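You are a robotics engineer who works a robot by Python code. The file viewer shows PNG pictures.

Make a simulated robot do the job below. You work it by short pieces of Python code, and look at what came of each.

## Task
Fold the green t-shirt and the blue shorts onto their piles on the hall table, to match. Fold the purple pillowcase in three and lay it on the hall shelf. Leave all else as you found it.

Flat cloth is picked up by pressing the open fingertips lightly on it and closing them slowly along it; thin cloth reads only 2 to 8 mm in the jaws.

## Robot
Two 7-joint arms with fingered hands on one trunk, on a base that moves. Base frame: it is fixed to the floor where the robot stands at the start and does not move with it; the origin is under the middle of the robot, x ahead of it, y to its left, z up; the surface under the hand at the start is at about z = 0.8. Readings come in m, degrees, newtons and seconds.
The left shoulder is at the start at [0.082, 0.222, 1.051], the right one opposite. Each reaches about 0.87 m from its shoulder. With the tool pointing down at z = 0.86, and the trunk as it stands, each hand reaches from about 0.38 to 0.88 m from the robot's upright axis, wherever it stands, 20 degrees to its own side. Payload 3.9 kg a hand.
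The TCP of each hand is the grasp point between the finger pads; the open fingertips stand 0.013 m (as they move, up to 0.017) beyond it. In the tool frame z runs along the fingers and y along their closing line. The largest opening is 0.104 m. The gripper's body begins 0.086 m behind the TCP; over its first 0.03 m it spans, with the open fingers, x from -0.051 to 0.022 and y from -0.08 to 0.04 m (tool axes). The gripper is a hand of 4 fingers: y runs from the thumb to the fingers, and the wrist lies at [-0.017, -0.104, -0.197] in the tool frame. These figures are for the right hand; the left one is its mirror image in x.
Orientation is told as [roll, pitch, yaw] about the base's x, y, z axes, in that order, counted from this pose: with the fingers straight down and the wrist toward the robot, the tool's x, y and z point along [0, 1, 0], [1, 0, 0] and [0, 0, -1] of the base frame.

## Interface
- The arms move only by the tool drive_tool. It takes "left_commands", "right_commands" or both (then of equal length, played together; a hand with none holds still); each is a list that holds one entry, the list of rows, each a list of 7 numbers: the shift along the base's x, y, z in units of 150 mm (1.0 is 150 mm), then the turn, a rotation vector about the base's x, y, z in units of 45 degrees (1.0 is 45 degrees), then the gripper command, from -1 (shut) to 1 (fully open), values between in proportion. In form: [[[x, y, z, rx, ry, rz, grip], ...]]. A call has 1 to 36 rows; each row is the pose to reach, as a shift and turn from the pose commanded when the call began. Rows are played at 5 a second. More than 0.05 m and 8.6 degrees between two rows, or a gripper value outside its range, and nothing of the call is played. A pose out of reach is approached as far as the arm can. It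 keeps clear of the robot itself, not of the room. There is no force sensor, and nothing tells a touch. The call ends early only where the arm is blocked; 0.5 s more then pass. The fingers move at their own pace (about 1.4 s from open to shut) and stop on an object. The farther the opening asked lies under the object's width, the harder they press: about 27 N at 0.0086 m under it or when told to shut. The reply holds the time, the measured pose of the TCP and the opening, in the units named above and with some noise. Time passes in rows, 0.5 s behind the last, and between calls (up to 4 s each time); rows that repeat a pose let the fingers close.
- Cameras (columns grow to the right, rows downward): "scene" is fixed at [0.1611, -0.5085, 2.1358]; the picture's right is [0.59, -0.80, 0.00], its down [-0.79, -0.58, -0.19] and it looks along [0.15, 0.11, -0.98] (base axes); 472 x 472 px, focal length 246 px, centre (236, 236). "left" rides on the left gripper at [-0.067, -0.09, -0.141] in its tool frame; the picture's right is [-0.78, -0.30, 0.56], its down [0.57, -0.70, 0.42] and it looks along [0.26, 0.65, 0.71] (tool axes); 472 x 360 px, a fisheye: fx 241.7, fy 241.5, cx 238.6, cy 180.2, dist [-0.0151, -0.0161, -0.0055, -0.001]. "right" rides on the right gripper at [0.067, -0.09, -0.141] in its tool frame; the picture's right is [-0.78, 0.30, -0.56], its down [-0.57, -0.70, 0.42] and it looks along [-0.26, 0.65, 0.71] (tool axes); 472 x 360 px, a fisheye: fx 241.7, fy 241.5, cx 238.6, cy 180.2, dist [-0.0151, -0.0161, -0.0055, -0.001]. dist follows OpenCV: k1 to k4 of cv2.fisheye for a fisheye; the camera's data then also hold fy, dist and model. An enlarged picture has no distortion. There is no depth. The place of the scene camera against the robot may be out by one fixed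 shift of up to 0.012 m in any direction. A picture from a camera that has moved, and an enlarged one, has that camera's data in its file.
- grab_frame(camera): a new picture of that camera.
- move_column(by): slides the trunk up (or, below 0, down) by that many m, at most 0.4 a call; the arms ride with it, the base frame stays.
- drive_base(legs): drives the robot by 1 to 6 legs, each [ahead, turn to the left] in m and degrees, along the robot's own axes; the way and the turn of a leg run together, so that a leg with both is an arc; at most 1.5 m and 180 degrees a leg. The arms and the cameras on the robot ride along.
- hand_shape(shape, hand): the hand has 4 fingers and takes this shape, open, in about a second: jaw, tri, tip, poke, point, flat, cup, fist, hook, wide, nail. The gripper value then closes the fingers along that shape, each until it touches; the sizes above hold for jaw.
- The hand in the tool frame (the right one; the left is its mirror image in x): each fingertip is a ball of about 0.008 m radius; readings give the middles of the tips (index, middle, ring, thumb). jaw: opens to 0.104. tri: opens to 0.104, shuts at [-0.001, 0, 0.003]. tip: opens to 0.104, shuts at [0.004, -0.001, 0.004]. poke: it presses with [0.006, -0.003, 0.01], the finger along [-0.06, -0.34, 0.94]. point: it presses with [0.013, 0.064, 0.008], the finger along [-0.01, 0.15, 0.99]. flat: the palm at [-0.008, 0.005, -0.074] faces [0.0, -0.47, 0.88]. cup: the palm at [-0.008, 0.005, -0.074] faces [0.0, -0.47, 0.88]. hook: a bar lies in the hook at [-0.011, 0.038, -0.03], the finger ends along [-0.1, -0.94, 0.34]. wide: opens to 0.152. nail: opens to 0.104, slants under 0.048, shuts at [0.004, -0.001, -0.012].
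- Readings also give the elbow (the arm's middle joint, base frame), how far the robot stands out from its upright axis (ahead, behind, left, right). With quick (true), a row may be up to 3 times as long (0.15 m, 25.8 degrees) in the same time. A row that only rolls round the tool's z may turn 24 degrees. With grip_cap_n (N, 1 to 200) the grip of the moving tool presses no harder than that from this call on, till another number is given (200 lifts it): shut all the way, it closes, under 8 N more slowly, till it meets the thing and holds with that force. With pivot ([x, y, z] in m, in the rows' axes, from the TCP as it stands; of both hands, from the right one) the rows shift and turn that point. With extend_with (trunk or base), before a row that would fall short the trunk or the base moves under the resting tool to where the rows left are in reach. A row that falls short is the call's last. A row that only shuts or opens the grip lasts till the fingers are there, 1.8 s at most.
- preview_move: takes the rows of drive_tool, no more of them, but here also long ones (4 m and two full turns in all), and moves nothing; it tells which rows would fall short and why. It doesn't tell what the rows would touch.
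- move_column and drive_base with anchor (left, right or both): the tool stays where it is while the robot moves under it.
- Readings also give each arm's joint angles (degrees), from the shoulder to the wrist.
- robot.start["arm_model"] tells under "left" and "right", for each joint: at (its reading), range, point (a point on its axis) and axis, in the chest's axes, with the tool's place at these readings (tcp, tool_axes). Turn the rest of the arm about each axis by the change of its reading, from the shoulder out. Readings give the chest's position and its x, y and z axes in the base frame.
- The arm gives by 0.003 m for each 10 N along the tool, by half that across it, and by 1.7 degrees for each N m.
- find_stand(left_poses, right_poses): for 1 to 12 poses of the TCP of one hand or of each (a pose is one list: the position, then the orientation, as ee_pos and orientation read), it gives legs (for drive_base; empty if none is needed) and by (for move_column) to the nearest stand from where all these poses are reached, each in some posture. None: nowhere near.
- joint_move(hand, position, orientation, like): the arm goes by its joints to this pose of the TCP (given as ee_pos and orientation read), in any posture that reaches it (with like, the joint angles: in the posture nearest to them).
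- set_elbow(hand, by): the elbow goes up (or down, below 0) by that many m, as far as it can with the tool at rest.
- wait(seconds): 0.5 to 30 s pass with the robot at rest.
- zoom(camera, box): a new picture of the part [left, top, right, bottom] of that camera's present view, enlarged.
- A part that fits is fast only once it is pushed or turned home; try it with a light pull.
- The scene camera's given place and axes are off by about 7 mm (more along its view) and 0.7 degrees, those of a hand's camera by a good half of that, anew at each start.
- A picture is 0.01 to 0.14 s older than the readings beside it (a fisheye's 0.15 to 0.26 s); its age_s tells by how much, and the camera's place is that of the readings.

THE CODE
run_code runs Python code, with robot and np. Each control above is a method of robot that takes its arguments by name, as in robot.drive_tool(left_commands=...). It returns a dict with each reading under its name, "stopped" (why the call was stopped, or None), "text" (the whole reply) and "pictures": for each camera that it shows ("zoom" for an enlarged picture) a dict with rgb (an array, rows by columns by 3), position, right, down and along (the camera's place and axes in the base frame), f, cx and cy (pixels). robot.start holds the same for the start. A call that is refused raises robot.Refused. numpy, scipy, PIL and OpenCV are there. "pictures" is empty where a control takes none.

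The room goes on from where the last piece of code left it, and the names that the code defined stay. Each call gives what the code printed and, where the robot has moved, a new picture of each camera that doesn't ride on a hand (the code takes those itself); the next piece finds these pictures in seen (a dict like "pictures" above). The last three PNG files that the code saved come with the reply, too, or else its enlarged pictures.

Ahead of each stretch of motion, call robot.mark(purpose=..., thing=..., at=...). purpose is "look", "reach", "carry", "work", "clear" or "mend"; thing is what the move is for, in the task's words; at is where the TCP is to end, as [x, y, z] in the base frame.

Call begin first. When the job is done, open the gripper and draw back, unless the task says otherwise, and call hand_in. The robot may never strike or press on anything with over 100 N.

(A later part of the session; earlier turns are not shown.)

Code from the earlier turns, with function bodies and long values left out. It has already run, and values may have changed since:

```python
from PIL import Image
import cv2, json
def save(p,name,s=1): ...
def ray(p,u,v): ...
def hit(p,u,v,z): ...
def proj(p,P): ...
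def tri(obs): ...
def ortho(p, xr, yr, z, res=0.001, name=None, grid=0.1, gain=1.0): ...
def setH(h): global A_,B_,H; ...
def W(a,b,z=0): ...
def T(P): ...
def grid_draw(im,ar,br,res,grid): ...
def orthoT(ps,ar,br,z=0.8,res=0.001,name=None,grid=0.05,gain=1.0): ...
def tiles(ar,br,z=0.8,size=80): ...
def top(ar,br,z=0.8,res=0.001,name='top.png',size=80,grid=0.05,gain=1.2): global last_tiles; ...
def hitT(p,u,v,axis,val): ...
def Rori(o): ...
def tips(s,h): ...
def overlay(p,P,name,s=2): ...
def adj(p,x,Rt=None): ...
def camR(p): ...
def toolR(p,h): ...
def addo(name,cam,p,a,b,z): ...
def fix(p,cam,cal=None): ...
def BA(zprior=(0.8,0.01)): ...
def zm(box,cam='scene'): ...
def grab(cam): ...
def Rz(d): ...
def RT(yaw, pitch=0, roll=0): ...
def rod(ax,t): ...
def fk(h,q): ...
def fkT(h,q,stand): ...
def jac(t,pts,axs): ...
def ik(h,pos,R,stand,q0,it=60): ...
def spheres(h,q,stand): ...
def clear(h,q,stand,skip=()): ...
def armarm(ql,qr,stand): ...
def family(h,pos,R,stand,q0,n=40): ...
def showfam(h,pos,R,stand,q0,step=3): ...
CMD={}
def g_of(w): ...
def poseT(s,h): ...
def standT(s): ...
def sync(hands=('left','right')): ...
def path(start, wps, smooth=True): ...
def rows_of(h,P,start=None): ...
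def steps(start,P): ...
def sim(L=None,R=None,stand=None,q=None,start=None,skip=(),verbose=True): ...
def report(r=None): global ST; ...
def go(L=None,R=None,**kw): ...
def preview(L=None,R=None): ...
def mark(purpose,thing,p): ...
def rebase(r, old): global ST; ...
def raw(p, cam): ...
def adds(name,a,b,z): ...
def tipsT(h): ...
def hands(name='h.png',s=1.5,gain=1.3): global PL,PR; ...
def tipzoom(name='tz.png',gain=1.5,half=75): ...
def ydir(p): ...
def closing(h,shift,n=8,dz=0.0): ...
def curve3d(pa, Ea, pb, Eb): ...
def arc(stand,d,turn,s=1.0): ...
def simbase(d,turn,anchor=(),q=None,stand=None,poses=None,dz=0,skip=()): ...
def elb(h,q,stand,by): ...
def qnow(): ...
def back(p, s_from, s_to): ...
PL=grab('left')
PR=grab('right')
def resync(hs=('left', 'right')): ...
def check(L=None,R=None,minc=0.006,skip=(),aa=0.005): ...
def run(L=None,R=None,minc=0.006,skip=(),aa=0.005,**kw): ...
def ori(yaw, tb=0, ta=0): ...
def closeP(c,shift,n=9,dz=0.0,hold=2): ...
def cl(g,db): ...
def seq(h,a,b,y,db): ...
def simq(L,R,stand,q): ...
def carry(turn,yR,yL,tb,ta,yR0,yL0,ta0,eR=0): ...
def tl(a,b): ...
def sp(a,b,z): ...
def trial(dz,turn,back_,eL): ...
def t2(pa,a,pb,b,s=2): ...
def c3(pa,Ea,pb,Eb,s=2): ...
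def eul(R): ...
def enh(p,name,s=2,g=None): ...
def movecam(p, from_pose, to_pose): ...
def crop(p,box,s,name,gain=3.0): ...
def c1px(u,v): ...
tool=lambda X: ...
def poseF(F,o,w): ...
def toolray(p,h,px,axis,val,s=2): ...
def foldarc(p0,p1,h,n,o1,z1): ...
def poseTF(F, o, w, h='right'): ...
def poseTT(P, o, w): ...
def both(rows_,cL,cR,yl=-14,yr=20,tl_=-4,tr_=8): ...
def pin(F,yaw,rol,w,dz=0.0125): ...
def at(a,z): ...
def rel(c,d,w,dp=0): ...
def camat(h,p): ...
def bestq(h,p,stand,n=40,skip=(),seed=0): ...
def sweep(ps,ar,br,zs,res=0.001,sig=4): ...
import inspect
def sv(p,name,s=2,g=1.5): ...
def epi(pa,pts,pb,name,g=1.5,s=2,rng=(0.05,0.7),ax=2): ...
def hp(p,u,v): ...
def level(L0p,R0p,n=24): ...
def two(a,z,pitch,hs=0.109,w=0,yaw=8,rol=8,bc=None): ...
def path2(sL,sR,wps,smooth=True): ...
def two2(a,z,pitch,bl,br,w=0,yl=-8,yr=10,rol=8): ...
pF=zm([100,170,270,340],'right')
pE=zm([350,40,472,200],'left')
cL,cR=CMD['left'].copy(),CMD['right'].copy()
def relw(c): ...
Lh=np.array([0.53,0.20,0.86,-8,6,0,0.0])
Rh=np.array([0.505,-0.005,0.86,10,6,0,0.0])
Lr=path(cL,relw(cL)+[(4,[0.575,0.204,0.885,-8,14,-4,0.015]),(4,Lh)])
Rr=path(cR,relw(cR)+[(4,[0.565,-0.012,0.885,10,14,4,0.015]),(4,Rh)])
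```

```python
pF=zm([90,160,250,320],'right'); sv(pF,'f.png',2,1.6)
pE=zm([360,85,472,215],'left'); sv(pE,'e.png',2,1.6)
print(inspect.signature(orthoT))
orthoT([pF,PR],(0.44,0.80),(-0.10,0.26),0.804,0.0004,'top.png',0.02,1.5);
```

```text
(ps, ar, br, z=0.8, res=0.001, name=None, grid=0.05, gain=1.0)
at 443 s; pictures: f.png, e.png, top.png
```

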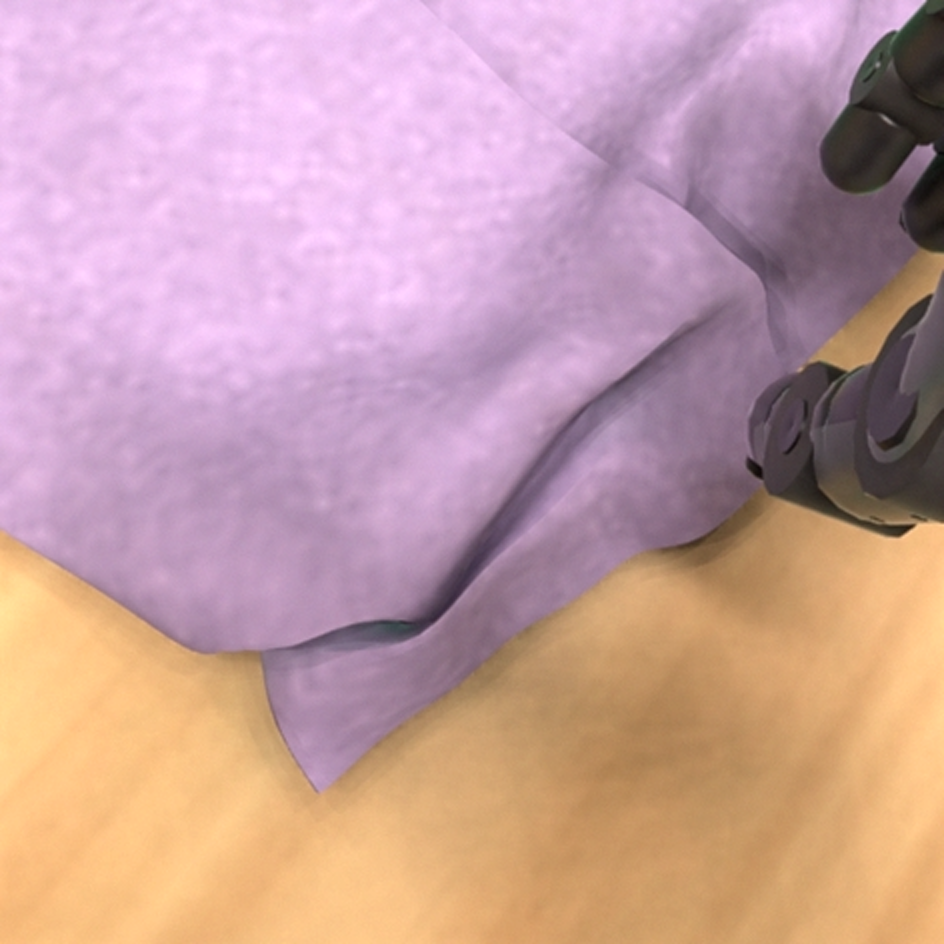

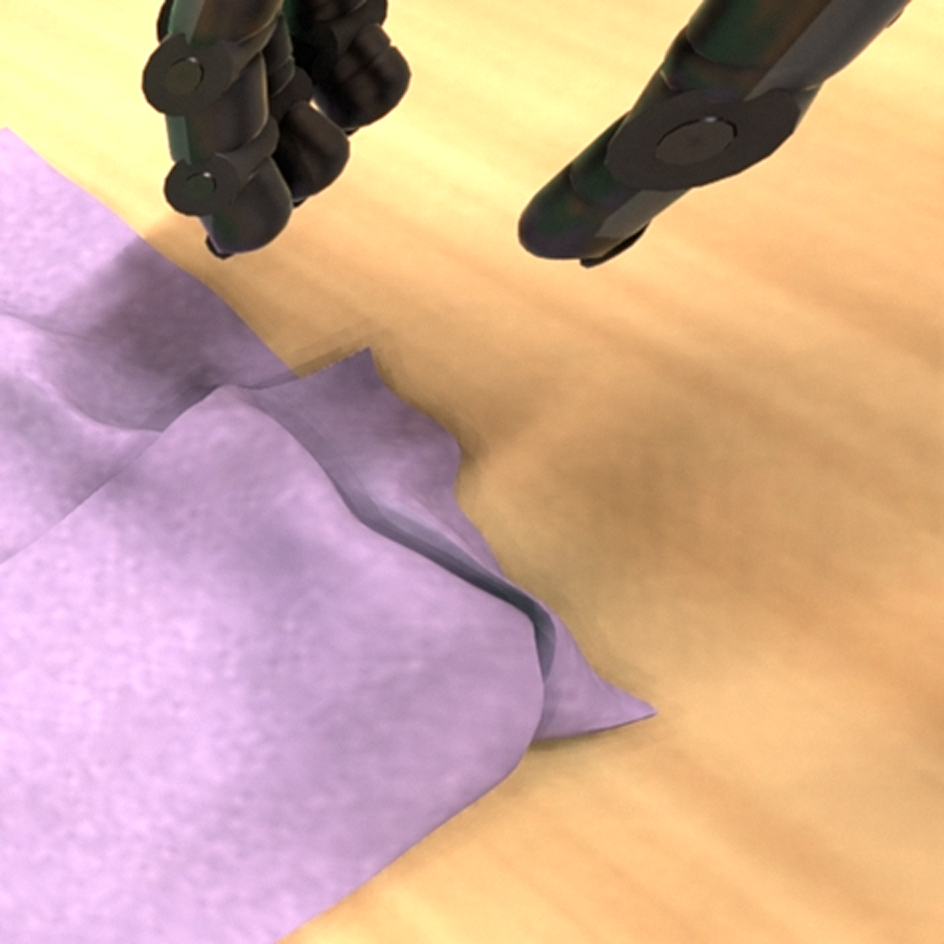

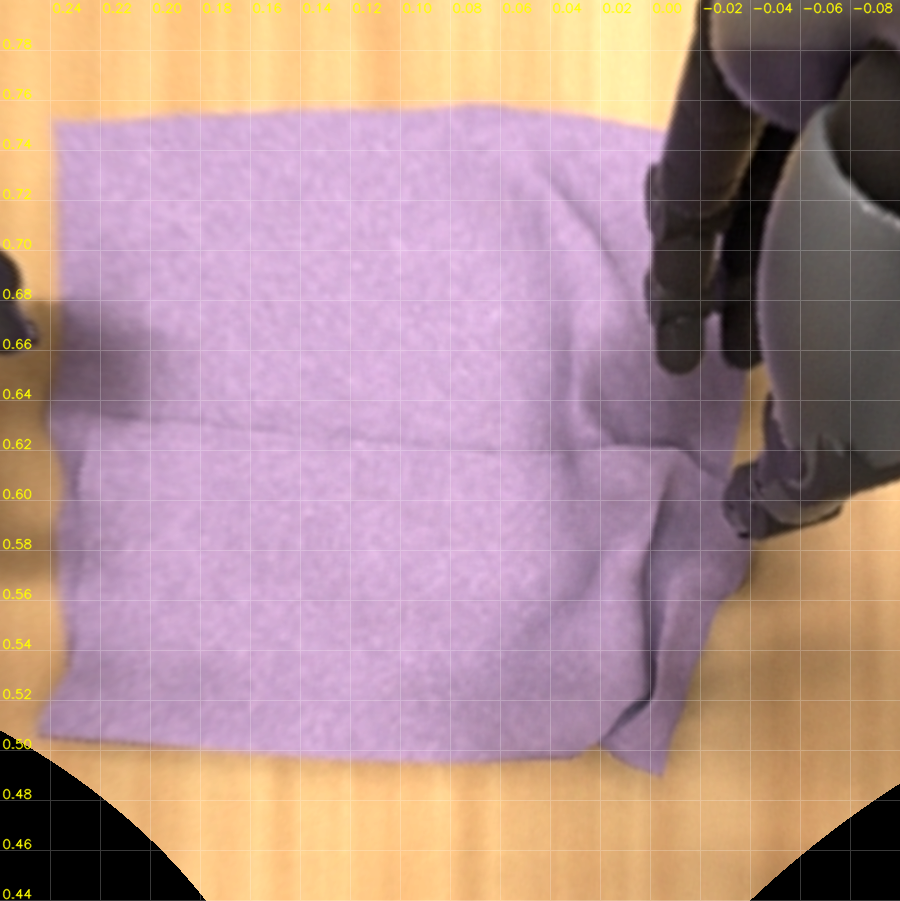

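```python
resync(); print(CMD)
w=0.036
def tp(P,o): return poseTT(P,o,w)
oL=[-8,-18,-6]; oR=[8,-20,4]
L1=tp([0.520,0.203,0.832],oL); L2=tp([0.520,0.203,0.8103],oL)
R1=tp([0.497,0.002,0.832],oR); R2=tp([0.499,0.003,0.8103],oR)
Lr=path(CMD['left'],[(10,L1),(4,L2)]); Rr=path(CMD['right'],[(10,R1),(4,R2)])
q=sim(Lr,Rr,skip=('heaps','table'))
print(np.round(Rr[:,:3],3))
```

```text
{'left': array([ 0.62329984,  0.20850638,  0.8822    , -8.        , 22.        ,
       -8.        ,  0.036     ]), 'right': array([ 6.18254518e-01, -1.95363930e-02,  8.81600000e-01,  1.00000000e+01,
        2.20000000e+01,  8.00000000e+00,  3.60000000e-02])}
  left n 14 step (0.013, 5.9) err 0.0002 clear (0.093, 'upper-lwall', 6) marg (32, 'j4', 6) q [  8  46 -52 106 -15 -33  70] elb [0.11 0.45 1.04]
  right n 14 step (0.016, 6.3) err 0.0001 clear (0.069, 'upper-handle', 4) marg (28, 'j4', 5) q [ -2  33 -52 109 -37 -51  78] elb [ 0.16 -0.32  1.  ]
  arm-arm (0.082, 'cam-cam', 11)
[[ 0.616 -0.019  0.881]
 [ 0.608 -0.017  0.879]
 [ 0.597 -0.014  0.876]
 [ 0.584 -0.011  0.873]
 [ 0.569 -0.008  0.868]
 [ 0.555 -0.004  0.864]
 [ 0.541 -0.001  0.859]
 [ 0.53   0.002  0.854]
 [ 0.523  0.004  0.848]
 [ 0.52   0.005  0.844]
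 [ 0.521  0.005  0.838]
 [ 0.521  0.006  0.831]
 [ 0.522  0.006  0.825]
 [ 0.522  0.006  0.822]]
at 443 s; pictures: none, as the robot has not moved
```

```python
oR=[8,-24,4]
R1=tp([0.497,0.002,0.832],oR); R2=tp([0.499,0.003,0.8103],oR)
Lr=path(CMD['left'],[(10,L1),(4,L2)]); Rr=path(CMD['right'],[(10,R1),(4,R2)])
mark('mend','purple pillowcase',R2)
run(Lr,Rr,skip=('heaps','table'))
print(tipsT('left'),tipsT('right'))
hands('h.png',1.5,1.3)
pE=zm([340,60,472,192],'left'); sv(pE,'e.png',2,1.6)
```

```text
left n 14 step (0.013, 5.9) err 0.0002 clear (0.093, 'upper-lwall', 6) marg (32, 'j4', 6) q [  8  46 -52 106 -15 -33  70] elb [0.11 0.45 1.04]
  right n 14 step (0.016, 6.8) err 0.0001 clear (0.069, 'upper-handle', 3) marg (28, 'j4', 5) q [ -4  32 -51 107 -44 -48  82] elb [ 0.14 -0.32  1.  ]
  arm-arm (0.085, 'cam-cam', 12)
t 446.5 stand [0.035 0.027 7.023 1.262]
  left [0.5423 0.2003 0.8218] [ -9.  -18.1  -5.6] dev [-1.3  0.3  0.6] w 0.0359 q [  7  45 -51 106 -15 -32  67] elb [0.11 0.45 1.04] (0.091, 'wrist-side')
  right [0.522  0.0096 0.8245] [  8.2 -24.3   4.1] dev [0.6 3.6 0.9] w 0.0347 q [ -5  31 -50 106 -45 -46  82] elb [ 0.14 -0.32  1.  ] (0.089, 'wrist-table')
[[0.5669 0.1878 0.8269]
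 [0.5703 0.2071 0.8251]
 [0.5735 0.2279 0.8265]
 [0.5185 0.2043 0.8108]] [[ 0.5457  0.0228  0.8324]
 [ 0.5488  0.0022  0.8314]
 [ 0.5505 -0.0186  0.8328]
 [ 0.4998  0.0073  0.8108]]
at 446 s; pictures: scene, h.png, e.png
```

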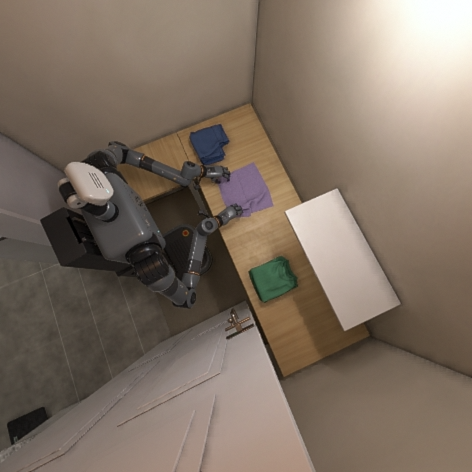

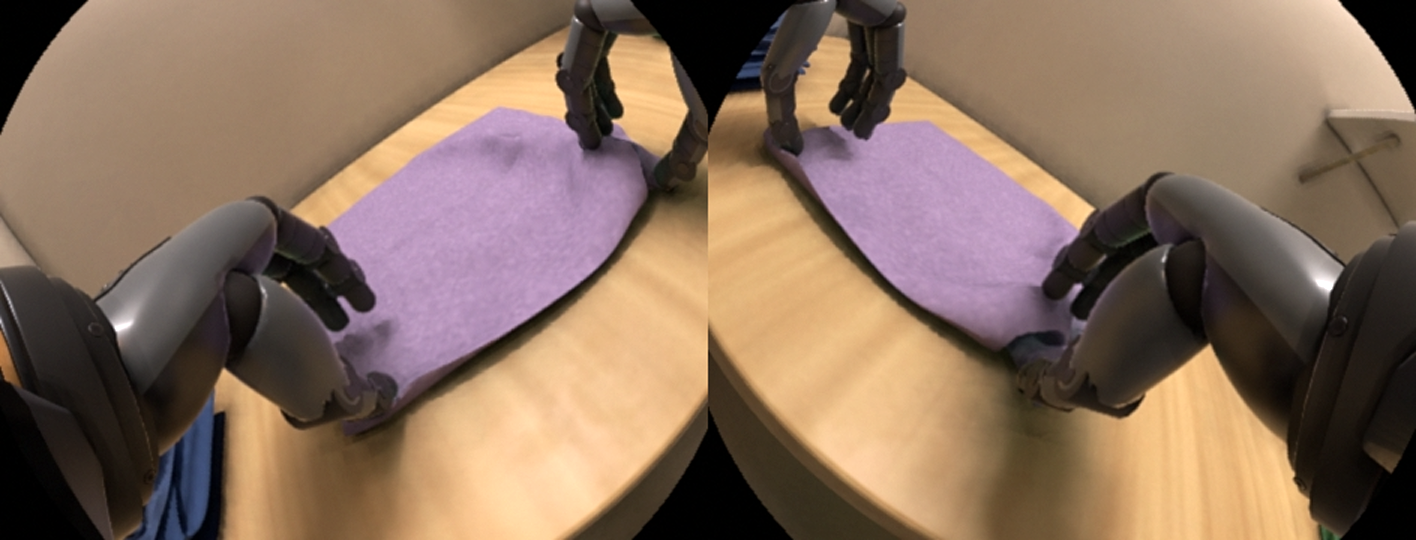

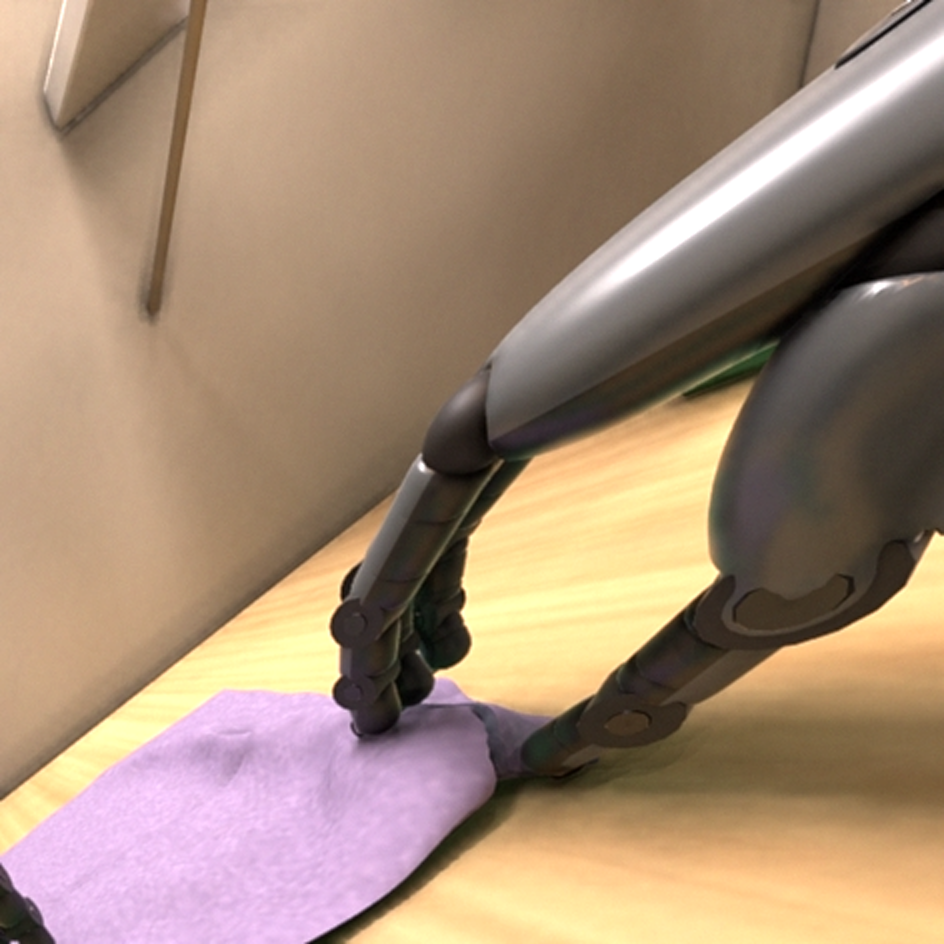

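```python
cL,cR=CMD['left'].copy(),CMD['right'].copy()
Lr=path(cL,[(1,rel(cL,[0,0,-0.001],w)),(8,rel(cL,[0,0.001,-0.001],w))]); Rr=path(cR,[(1,rel(cR,[0,-0.001,-0.0012],w)),(8,rel(cR,[0.001,-0.043,-0.0015],w))])
mark('mend','purple pillowcase',Rr[-1])
run(Lr,Rr,skip=('heaps','table'))
print(tipsT('left'),tipsT('right'))
hands('h.png',1.5,1.3)
top((0.42,0.84),(-0.12,0.30),z=0.803,res=0.0005,name='top.png');
```

```text
left n 9 step (0.001, 0.0) err 0.0003 clear (0.094, 'wrist-side', 0) marg (38, 'j4', 0) q [  7  45 -51 106 -14 -33  68] elb [0.11 0.45 1.04]
  right n 9 step (0.007, 0.0) err 0.0001 clear (0.104, 'upper-door', 8) marg (35, 'j4', 5) q [ -9  37 -46 109 -44 -42  83] elb [ 0.13 -0.34  1.01]
  arm-arm (0.086, 'cam-cam', 0)
t 448.5 stand [0.035 0.027 7.016 1.261]
  left [0.5432 0.2028 0.8231] [ -9.  -18.1  -5.6] dev [-0.5  1.8  2.9] w 0.0364 q [  7  45 -51 106 -14 -32  67] elb [0.11 0.45 1.04] (0.091, 'wrist-side')
  right [ 0.5217 -0.0344  0.8238] [  8.2 -24.2   4.4] dev [-0.7  2.7  1.7] w 0.0361 q [ -8  37 -47 109 -44 -42  84] elb [ 0.13 -0.34  1.01] (0.089, 'wrist-table')
[[0.5677 0.1902 0.8282]
 [0.5711 0.2095 0.8264]
 [0.5743 0.2303 0.8278]
 [0.5196 0.2066 0.8127]] [[ 0.5454 -0.0212  0.8317]
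 [ 0.5486 -0.0418  0.8306]
 [ 0.5503 -0.0626  0.8319]
 [ 0.4994 -0.0366  0.8101]]
at 449 s; pictures: scene, h.png, top.png
```

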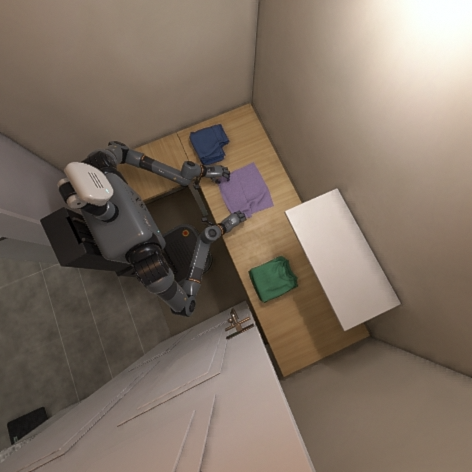

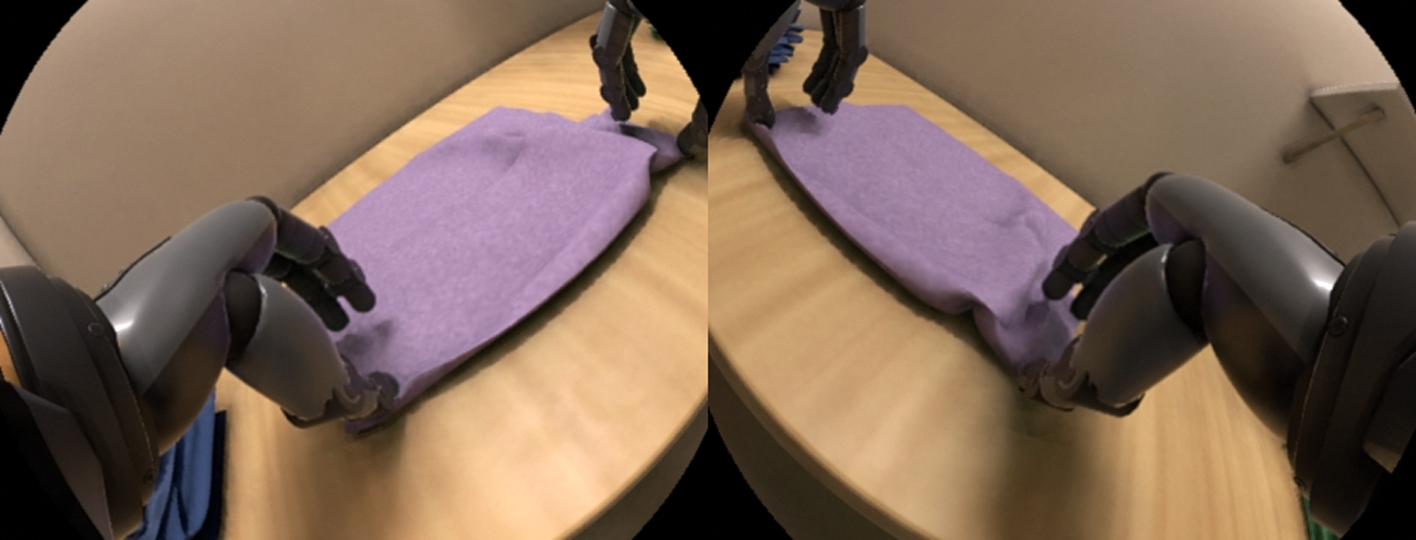

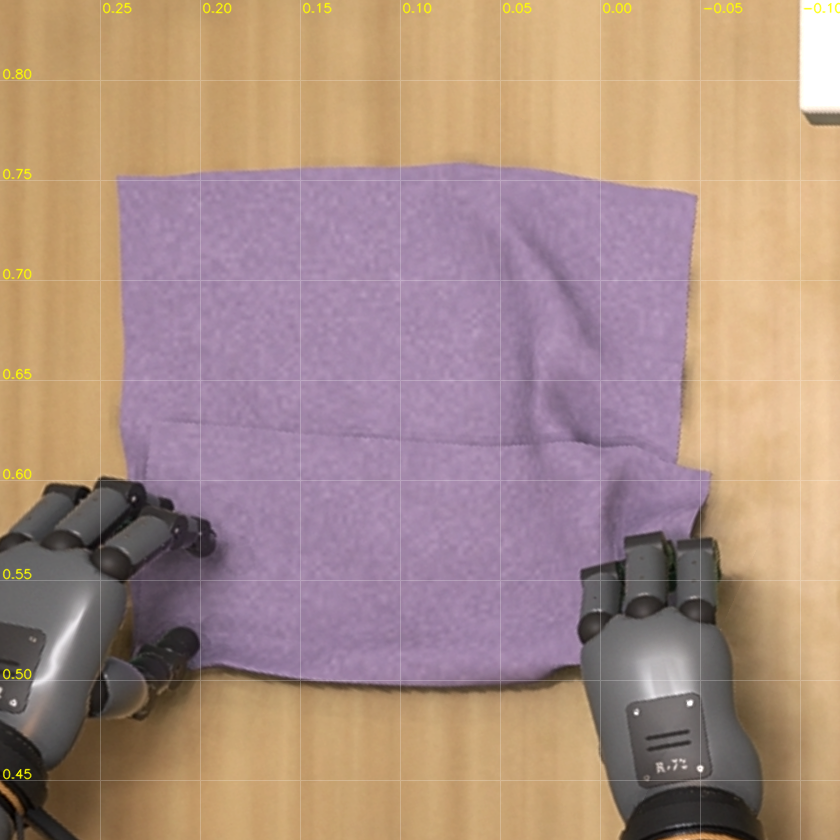

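```python
cL,cR=CMD['left'].copy(),CMD['right'].copy()
w=0.038
oL=[-5,0,-3]; oR=[-2,0,3]
LA=poseTT([0.727,0.219,0.838],oL,w); RA=poseTT([0.720,-0.026,0.838],oR,w)
Lr=path(cL,[(2,cL),(3,rel(cL,[0.002,0,0.022],w,2)),(6,[0.65,0.21,0.872,-6,-8,-4,w]),(6,LA)])
Rr=path(cR,[(2,rel(cR,[0,-0.008,0],w)),(3,rel(cR,[0.002,-0.010,0.022],w,2)),(6,[0.64,-0.035,0.876,3,-10,3,w]),(6,RA)])
mark('reach','purple pillowcase',RA)
run(Lr,Rr,skip=('heaps','table'))
print(tipsT('left'),tipsT('right'))
hands('h.png',1.5,1.3)
top((0.42,0.84),(-0.12,0.30),z=0.803,res=0.0005,name='top.png');
```

```text
left n 17 step (0.024, 1.8) err 0.0001 clear (0.094, 'wrist-side', 0) marg (33, 'j4', 5) q [ 54  26 -62  57  43 -42  38] elb [0.33 0.35 1.12]
  right n 17 step (0.026, 2.6) err 0.0002 clear (0.066, 'upper-handle', 9) marg (28, 'j4', 5) q [ 38  24 -44  70  15 -59  57] elb [ 0.35 -0.24  1.06]
  arm-arm (0.086, 'cam-cam', 15)
t 452.4 stand [0.036 0.027 7.023 1.261]
  left [0.7543 0.2171 0.8408] [-5.7 -0.2 -2.8] dev [ 0.3  0.3 -0.2] w 0.0402 q [ 53  26 -62  57  42 -41  37] elb [0.33 0.35 1.11] (0.122, 'hand-fwall')
  right [ 0.7453 -0.0242  0.8413] [-1.8 -0.4  3.3] dev [-1.7  2.9  0.3] w 0.0374 q [ 38  24 -44  70  14 -58  58] elb [ 0.34 -0.23  1.06] (0.129, 'wrist-shelf')
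[[0.7805 0.2051 0.8372]
 [0.7821 0.2255 0.8359]
 [0.7846 0.2459 0.8396]
 [0.7261 0.2202 0.839 ]] [[ 0.7732 -0.0156  0.8374]
 [ 0.7725 -0.0355  0.837 ]
 [ 0.771  -0.0574  0.84  ]
 [ 0.7162 -0.0239  0.8379]]
at 452 s; pictures: scene, h.png, top.png
```

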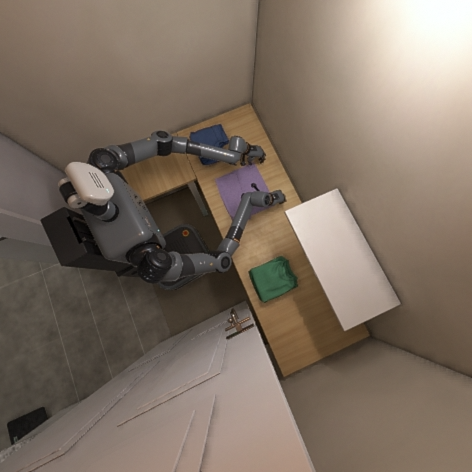

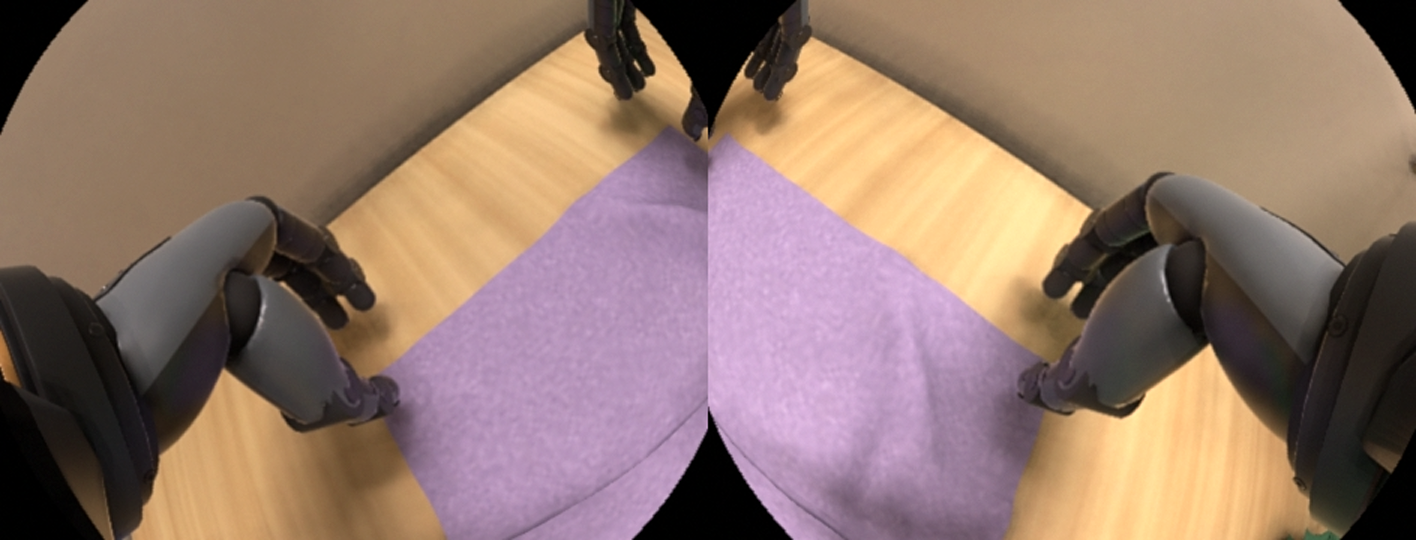

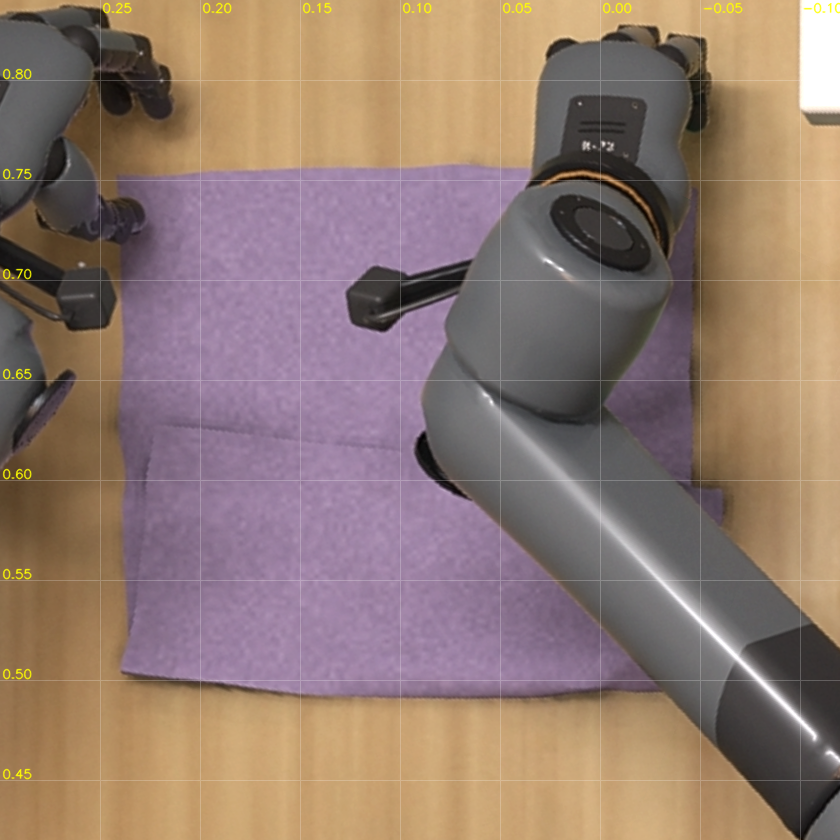

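```python
print('R cam', [hitT(PR,(u-708)/1.5,v/1.5,2,0.802) for u,v in [(1040,360),(980,315),(1040,420),(1010,520),(728,134)]])
print('L cam', [hitT(PL,u/1.5,v/1.5,2,0.802) for u,v in [(385,372),(450,318),(387,420),(440,525),(670,125)]])
```

```text
R cam [array([ 0.75 , -0.035,  0.802]), array([0.756, 0.008, 0.802]), array([ 0.716, -0.048,  0.802]), array([ 0.655, -0.05 ,  0.802]), array([0.756, 0.239, 0.802])]
L cam [array([0.751, 0.223, 0.802]), array([0.754, 0.173, 0.802]), array([0.724, 0.235, 0.802]), array([0.655, 0.236, 0.802]), array([ 0.747, -0.045,  0.802])]
at 452 s; pictures: none, as the robot has not moved
```

```python
cL,cR=CMD['left'].copy(),CMD['right'].copy()
LB=cL.copy(); LB[:3]=[0.7535,0.2145,0.8120]; LB[4]=-1.2
RB=cR.copy(); RB[:3]=[0.7535,-0.0305,0.8117]
Lr=np.vstack([path(cL,[(5,LB)]),closeP(LB,-0.019,9,-0.0003)]); Rr=np.vstack([path(cR,[(5,RB)]),closeP(RB,-0.019,9,-0.0003)])
mark('reach','purple pillowcase',Rr[-1])
run(Lr,Rr,skip=('heaps','table'),grip_cap_n=18)
print(tipsT('left'),tipsT('right'))
hands('h.png',1.5,1.3)
pE=zm([190,180,300,290],'left'); pF=zm([180,180,290,290],'right')
def sv2(a,b,name,g=1.8):
    im=np.hstack([np.asarray(a['rgb']),np.asarray(b['rgb'])]).astype(float)*g
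    Image.fromarray(cv2.resize(np.clip(im,0,255).astype(np.uint8),None,fx=1.5,fy=1.5,interpolation=cv2.INTER_CUBIC)).save(name)
sv2(pE,pF,'e.png')
```

```text
left n 16 step (0.009, 0.4) err 0.0002 clear (0.122, 'hand-fwall', 0) marg (46, 'j2', 4) q [ 49  27 -62  60  36 -39  43] elb [0.31 0.36 1.1 ]
  right n 16 step (0.009, 0.0) err 0.0002 clear (0.124, 'hand-fwall', 4) marg (45, 'j2', 4) q [ 35  24 -45  70  12 -56  59] elb [ 0.34 -0.24  1.05]
  arm-arm (0.086, 'cam-cam', 0)
t 456.1 stand [0.035 0.027 7.034 1.262]
  left [0.7332 0.2174 0.8114] [-5.8 -1.8 -2.6] dev [-1.4  1.3 -0.3] w 0.0046 q [ 49  28 -64  60  36 -38  43] elb [0.31 0.36 1.1 ] (0.127, 'cam-table')
  right [ 0.7361 -0.0269  0.8129] [-1.8 -0.5  3.3] dev [1.6 2.9 1.5] w 0.0003 q [ 35  23 -45  69  12 -55  59] elb [ 0.33 -0.24  1.05] (0.13, 'wrist-table')
[[0.7394 0.21   0.8088]
 [0.7424 0.2278 0.808 ]
 [0.7408 0.247  0.8093]
 [0.7326 0.2182 0.8122]] [[ 0.7397 -0.0202  0.8095]
 [ 0.7391 -0.0379  0.8081]
 [ 0.7349 -0.056   0.8109]
 [ 0.7304 -0.0268  0.809 ]]
at 458 s; pictures: scene, h.png, e.png
```

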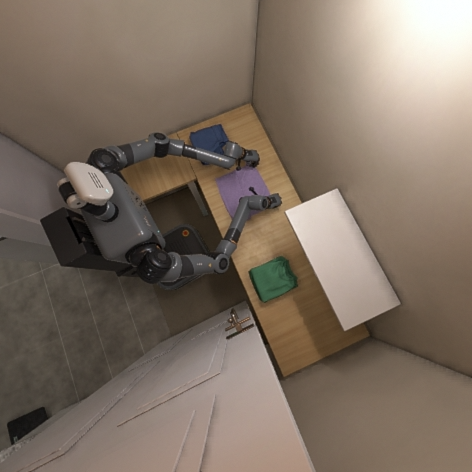

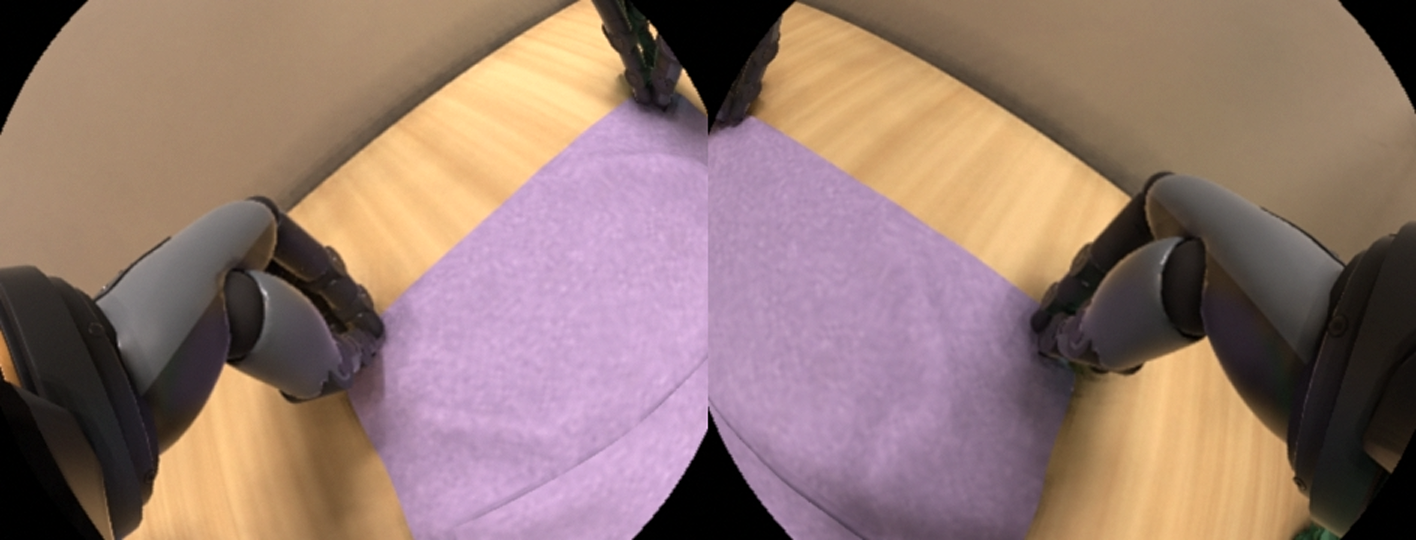

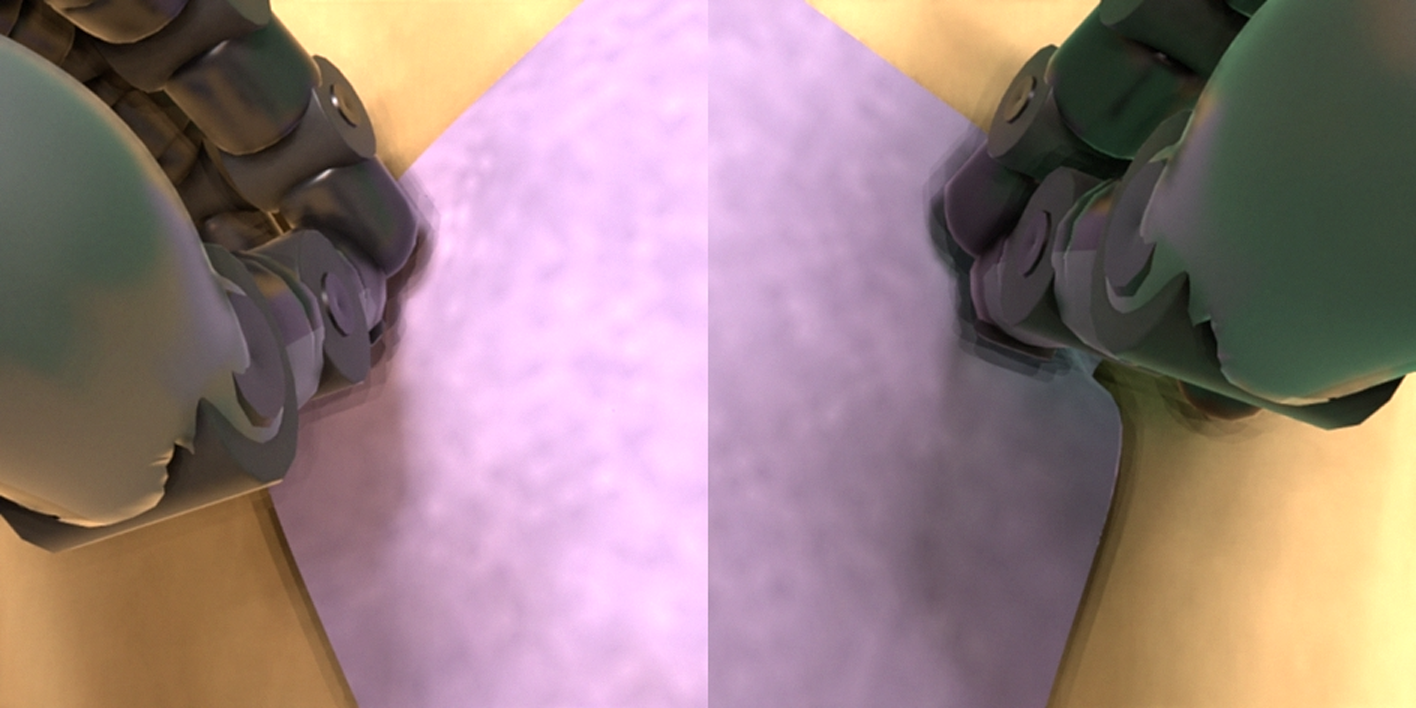

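```python
cL,cR=CMD['left'].copy(),CMD['right'].copy()
Lr=path(cL,[(4,rel(cL,[-0.004,0,0.025],0,-2))]); Rr=path(cR,[(4,rel(cR,[-0.004,0,0.025],0,-2))])
mark('work','purple pillowcase',Rr[-1])
run(Lr,Rr,skip=('heaps','table'))
hands('h.png',1.5,1.3)
pE=zm([190,180,300,290],'left'); pF=zm([180,180,290,290],'right'); sv2(pE,pF,'e.png')
```

```text
left n 4 step (0.009, 0.7) err 0.0002 clear (0.144, 'hand-fwall', 0) marg (51, 'j2', 0) q [ 48  31 -62  68  33 -41  46] elb [0.3  0.38 1.1 ]
  right n 4 step (0.009, 0.7) err 0.0001 clear (0.132, 'upper-handle', 3) marg (47, 'j2', 0) q [ 34  25 -44  76  10 -59  59] elb [ 0.33 -0.25  1.05]
  arm-arm (0.089, 'cam-cam', 0)
t 460.8 stand [0.036 0.026 7.028 1.261]
  left [0.73   0.2168 0.8367] [-5.8 -3.4 -2.8] dev [-0.6  0.6 -0. ] w 0.0042 q [ 47  31 -62  68  33 -40  45] elb [0.3  0.38 1.1 ] (0.149, 'cam-table')
  right [ 0.7311 -0.025   0.8351] [-1.7 -2.4  3.1] dev [ 0.6  4.8 -1.3] w 0.0003 q [ 33  25 -44  75   9 -58  60] elb [ 0.33 -0.25  1.05] (0.134, 'upper-handle')
at 463 s; pictures: scene, h.png, e.png
```

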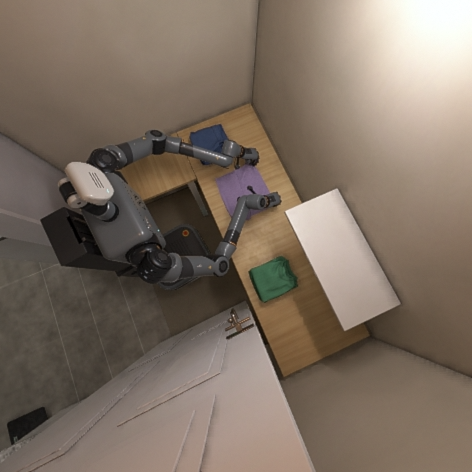

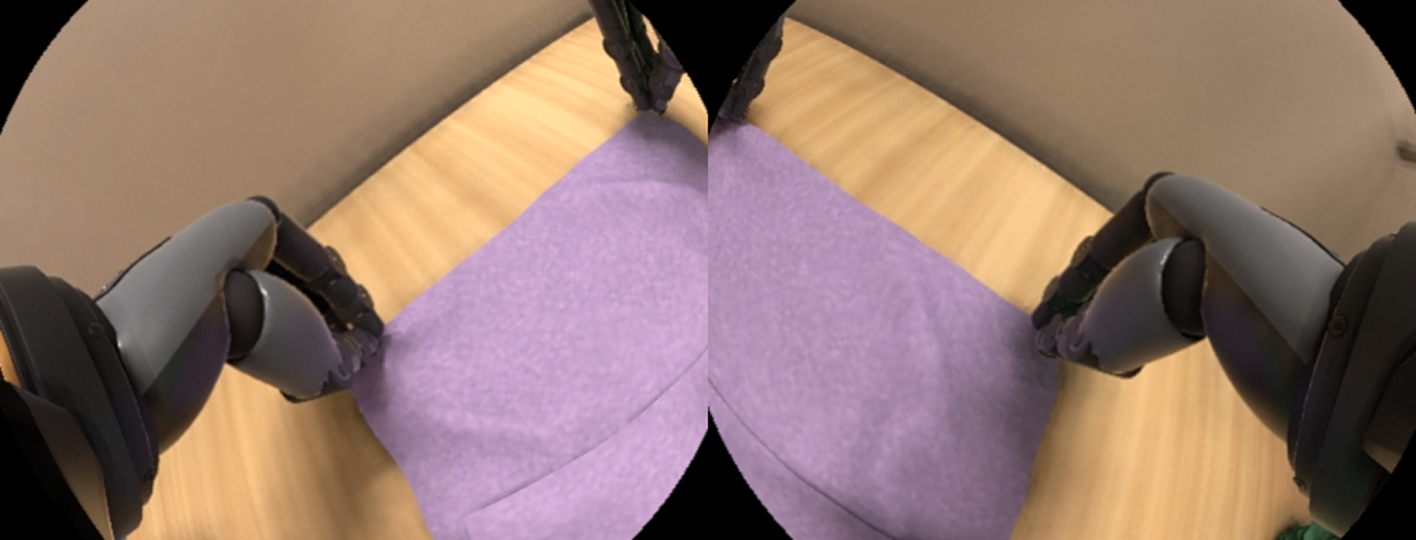

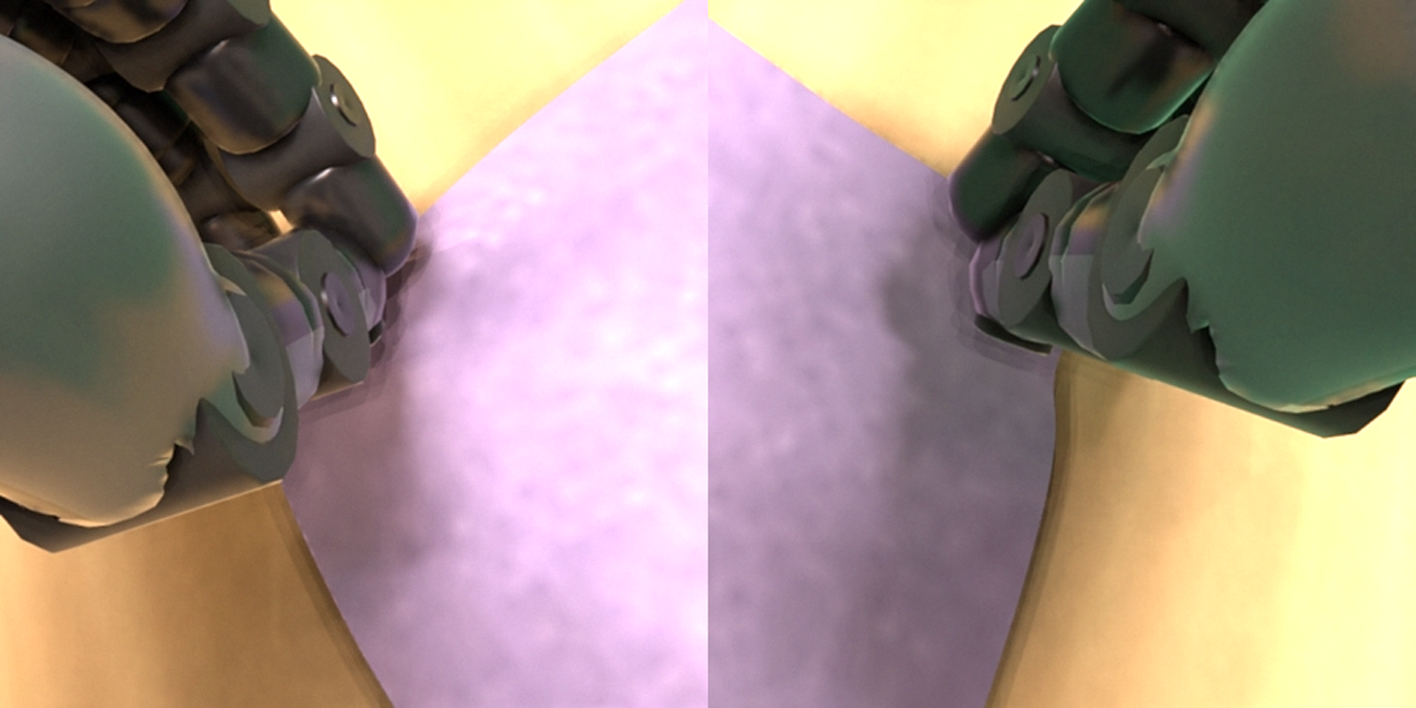

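```python
pE=zm([395,35,472,112],'left'); pF=zm([0,40,77,117],'right'); sv2(pE,pF,'e.png')
pS=zm([240,140,300,200]); sv(pS,'s.png',2,1.3)
```

```text
at 467 s; pictures: e.png, s.png
```

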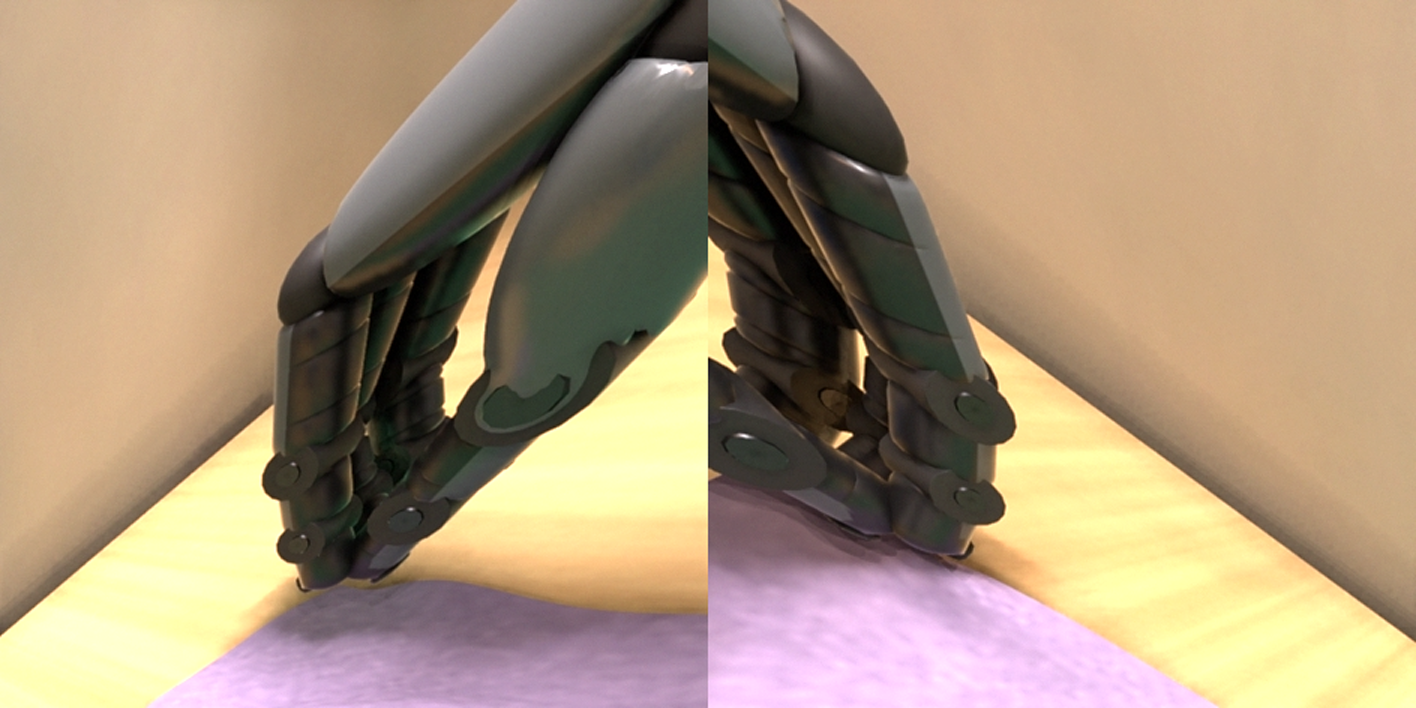

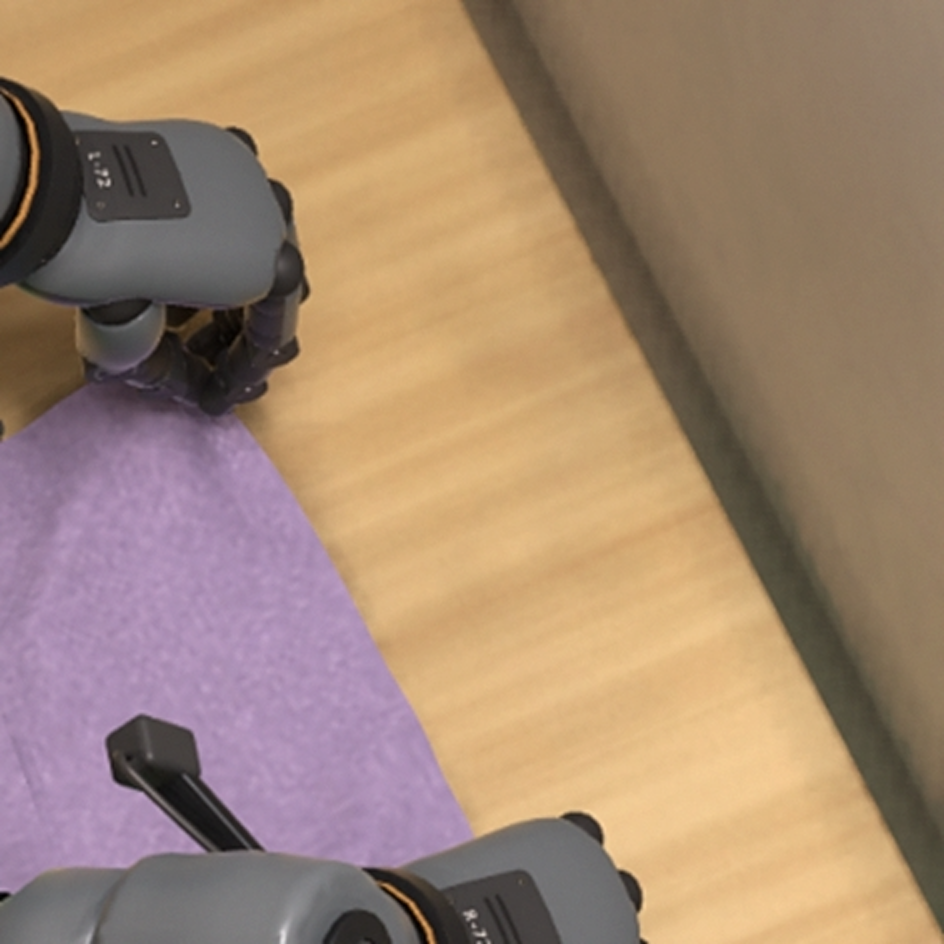

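```python
pE2=zm([380,60,472,152],'left'); sv(pE2,'e.png',2,1.7)
pF2=zm([170,180,290,300],'right'); sv(pF2,'f.png',2,1.7)
pE3=zm([190,180,310,300],'left'); sv(pE3,'g.png',2,1.7)
print(tipsT('left'),tipsT('right'))
```

```text
[[0.7362 0.2094 0.8343]
 [0.7402 0.2267 0.8325]
 [0.7371 0.2471 0.8335]
 [0.7294 0.2176 0.8375]] [[ 0.7365 -0.0175  0.8309]
 [ 0.7337 -0.0363  0.8314]
 [ 0.7349 -0.0548  0.8338]
 [ 0.7283 -0.0262  0.8328]]
at 471 s; pictures: e.png, f.png, g.png
```

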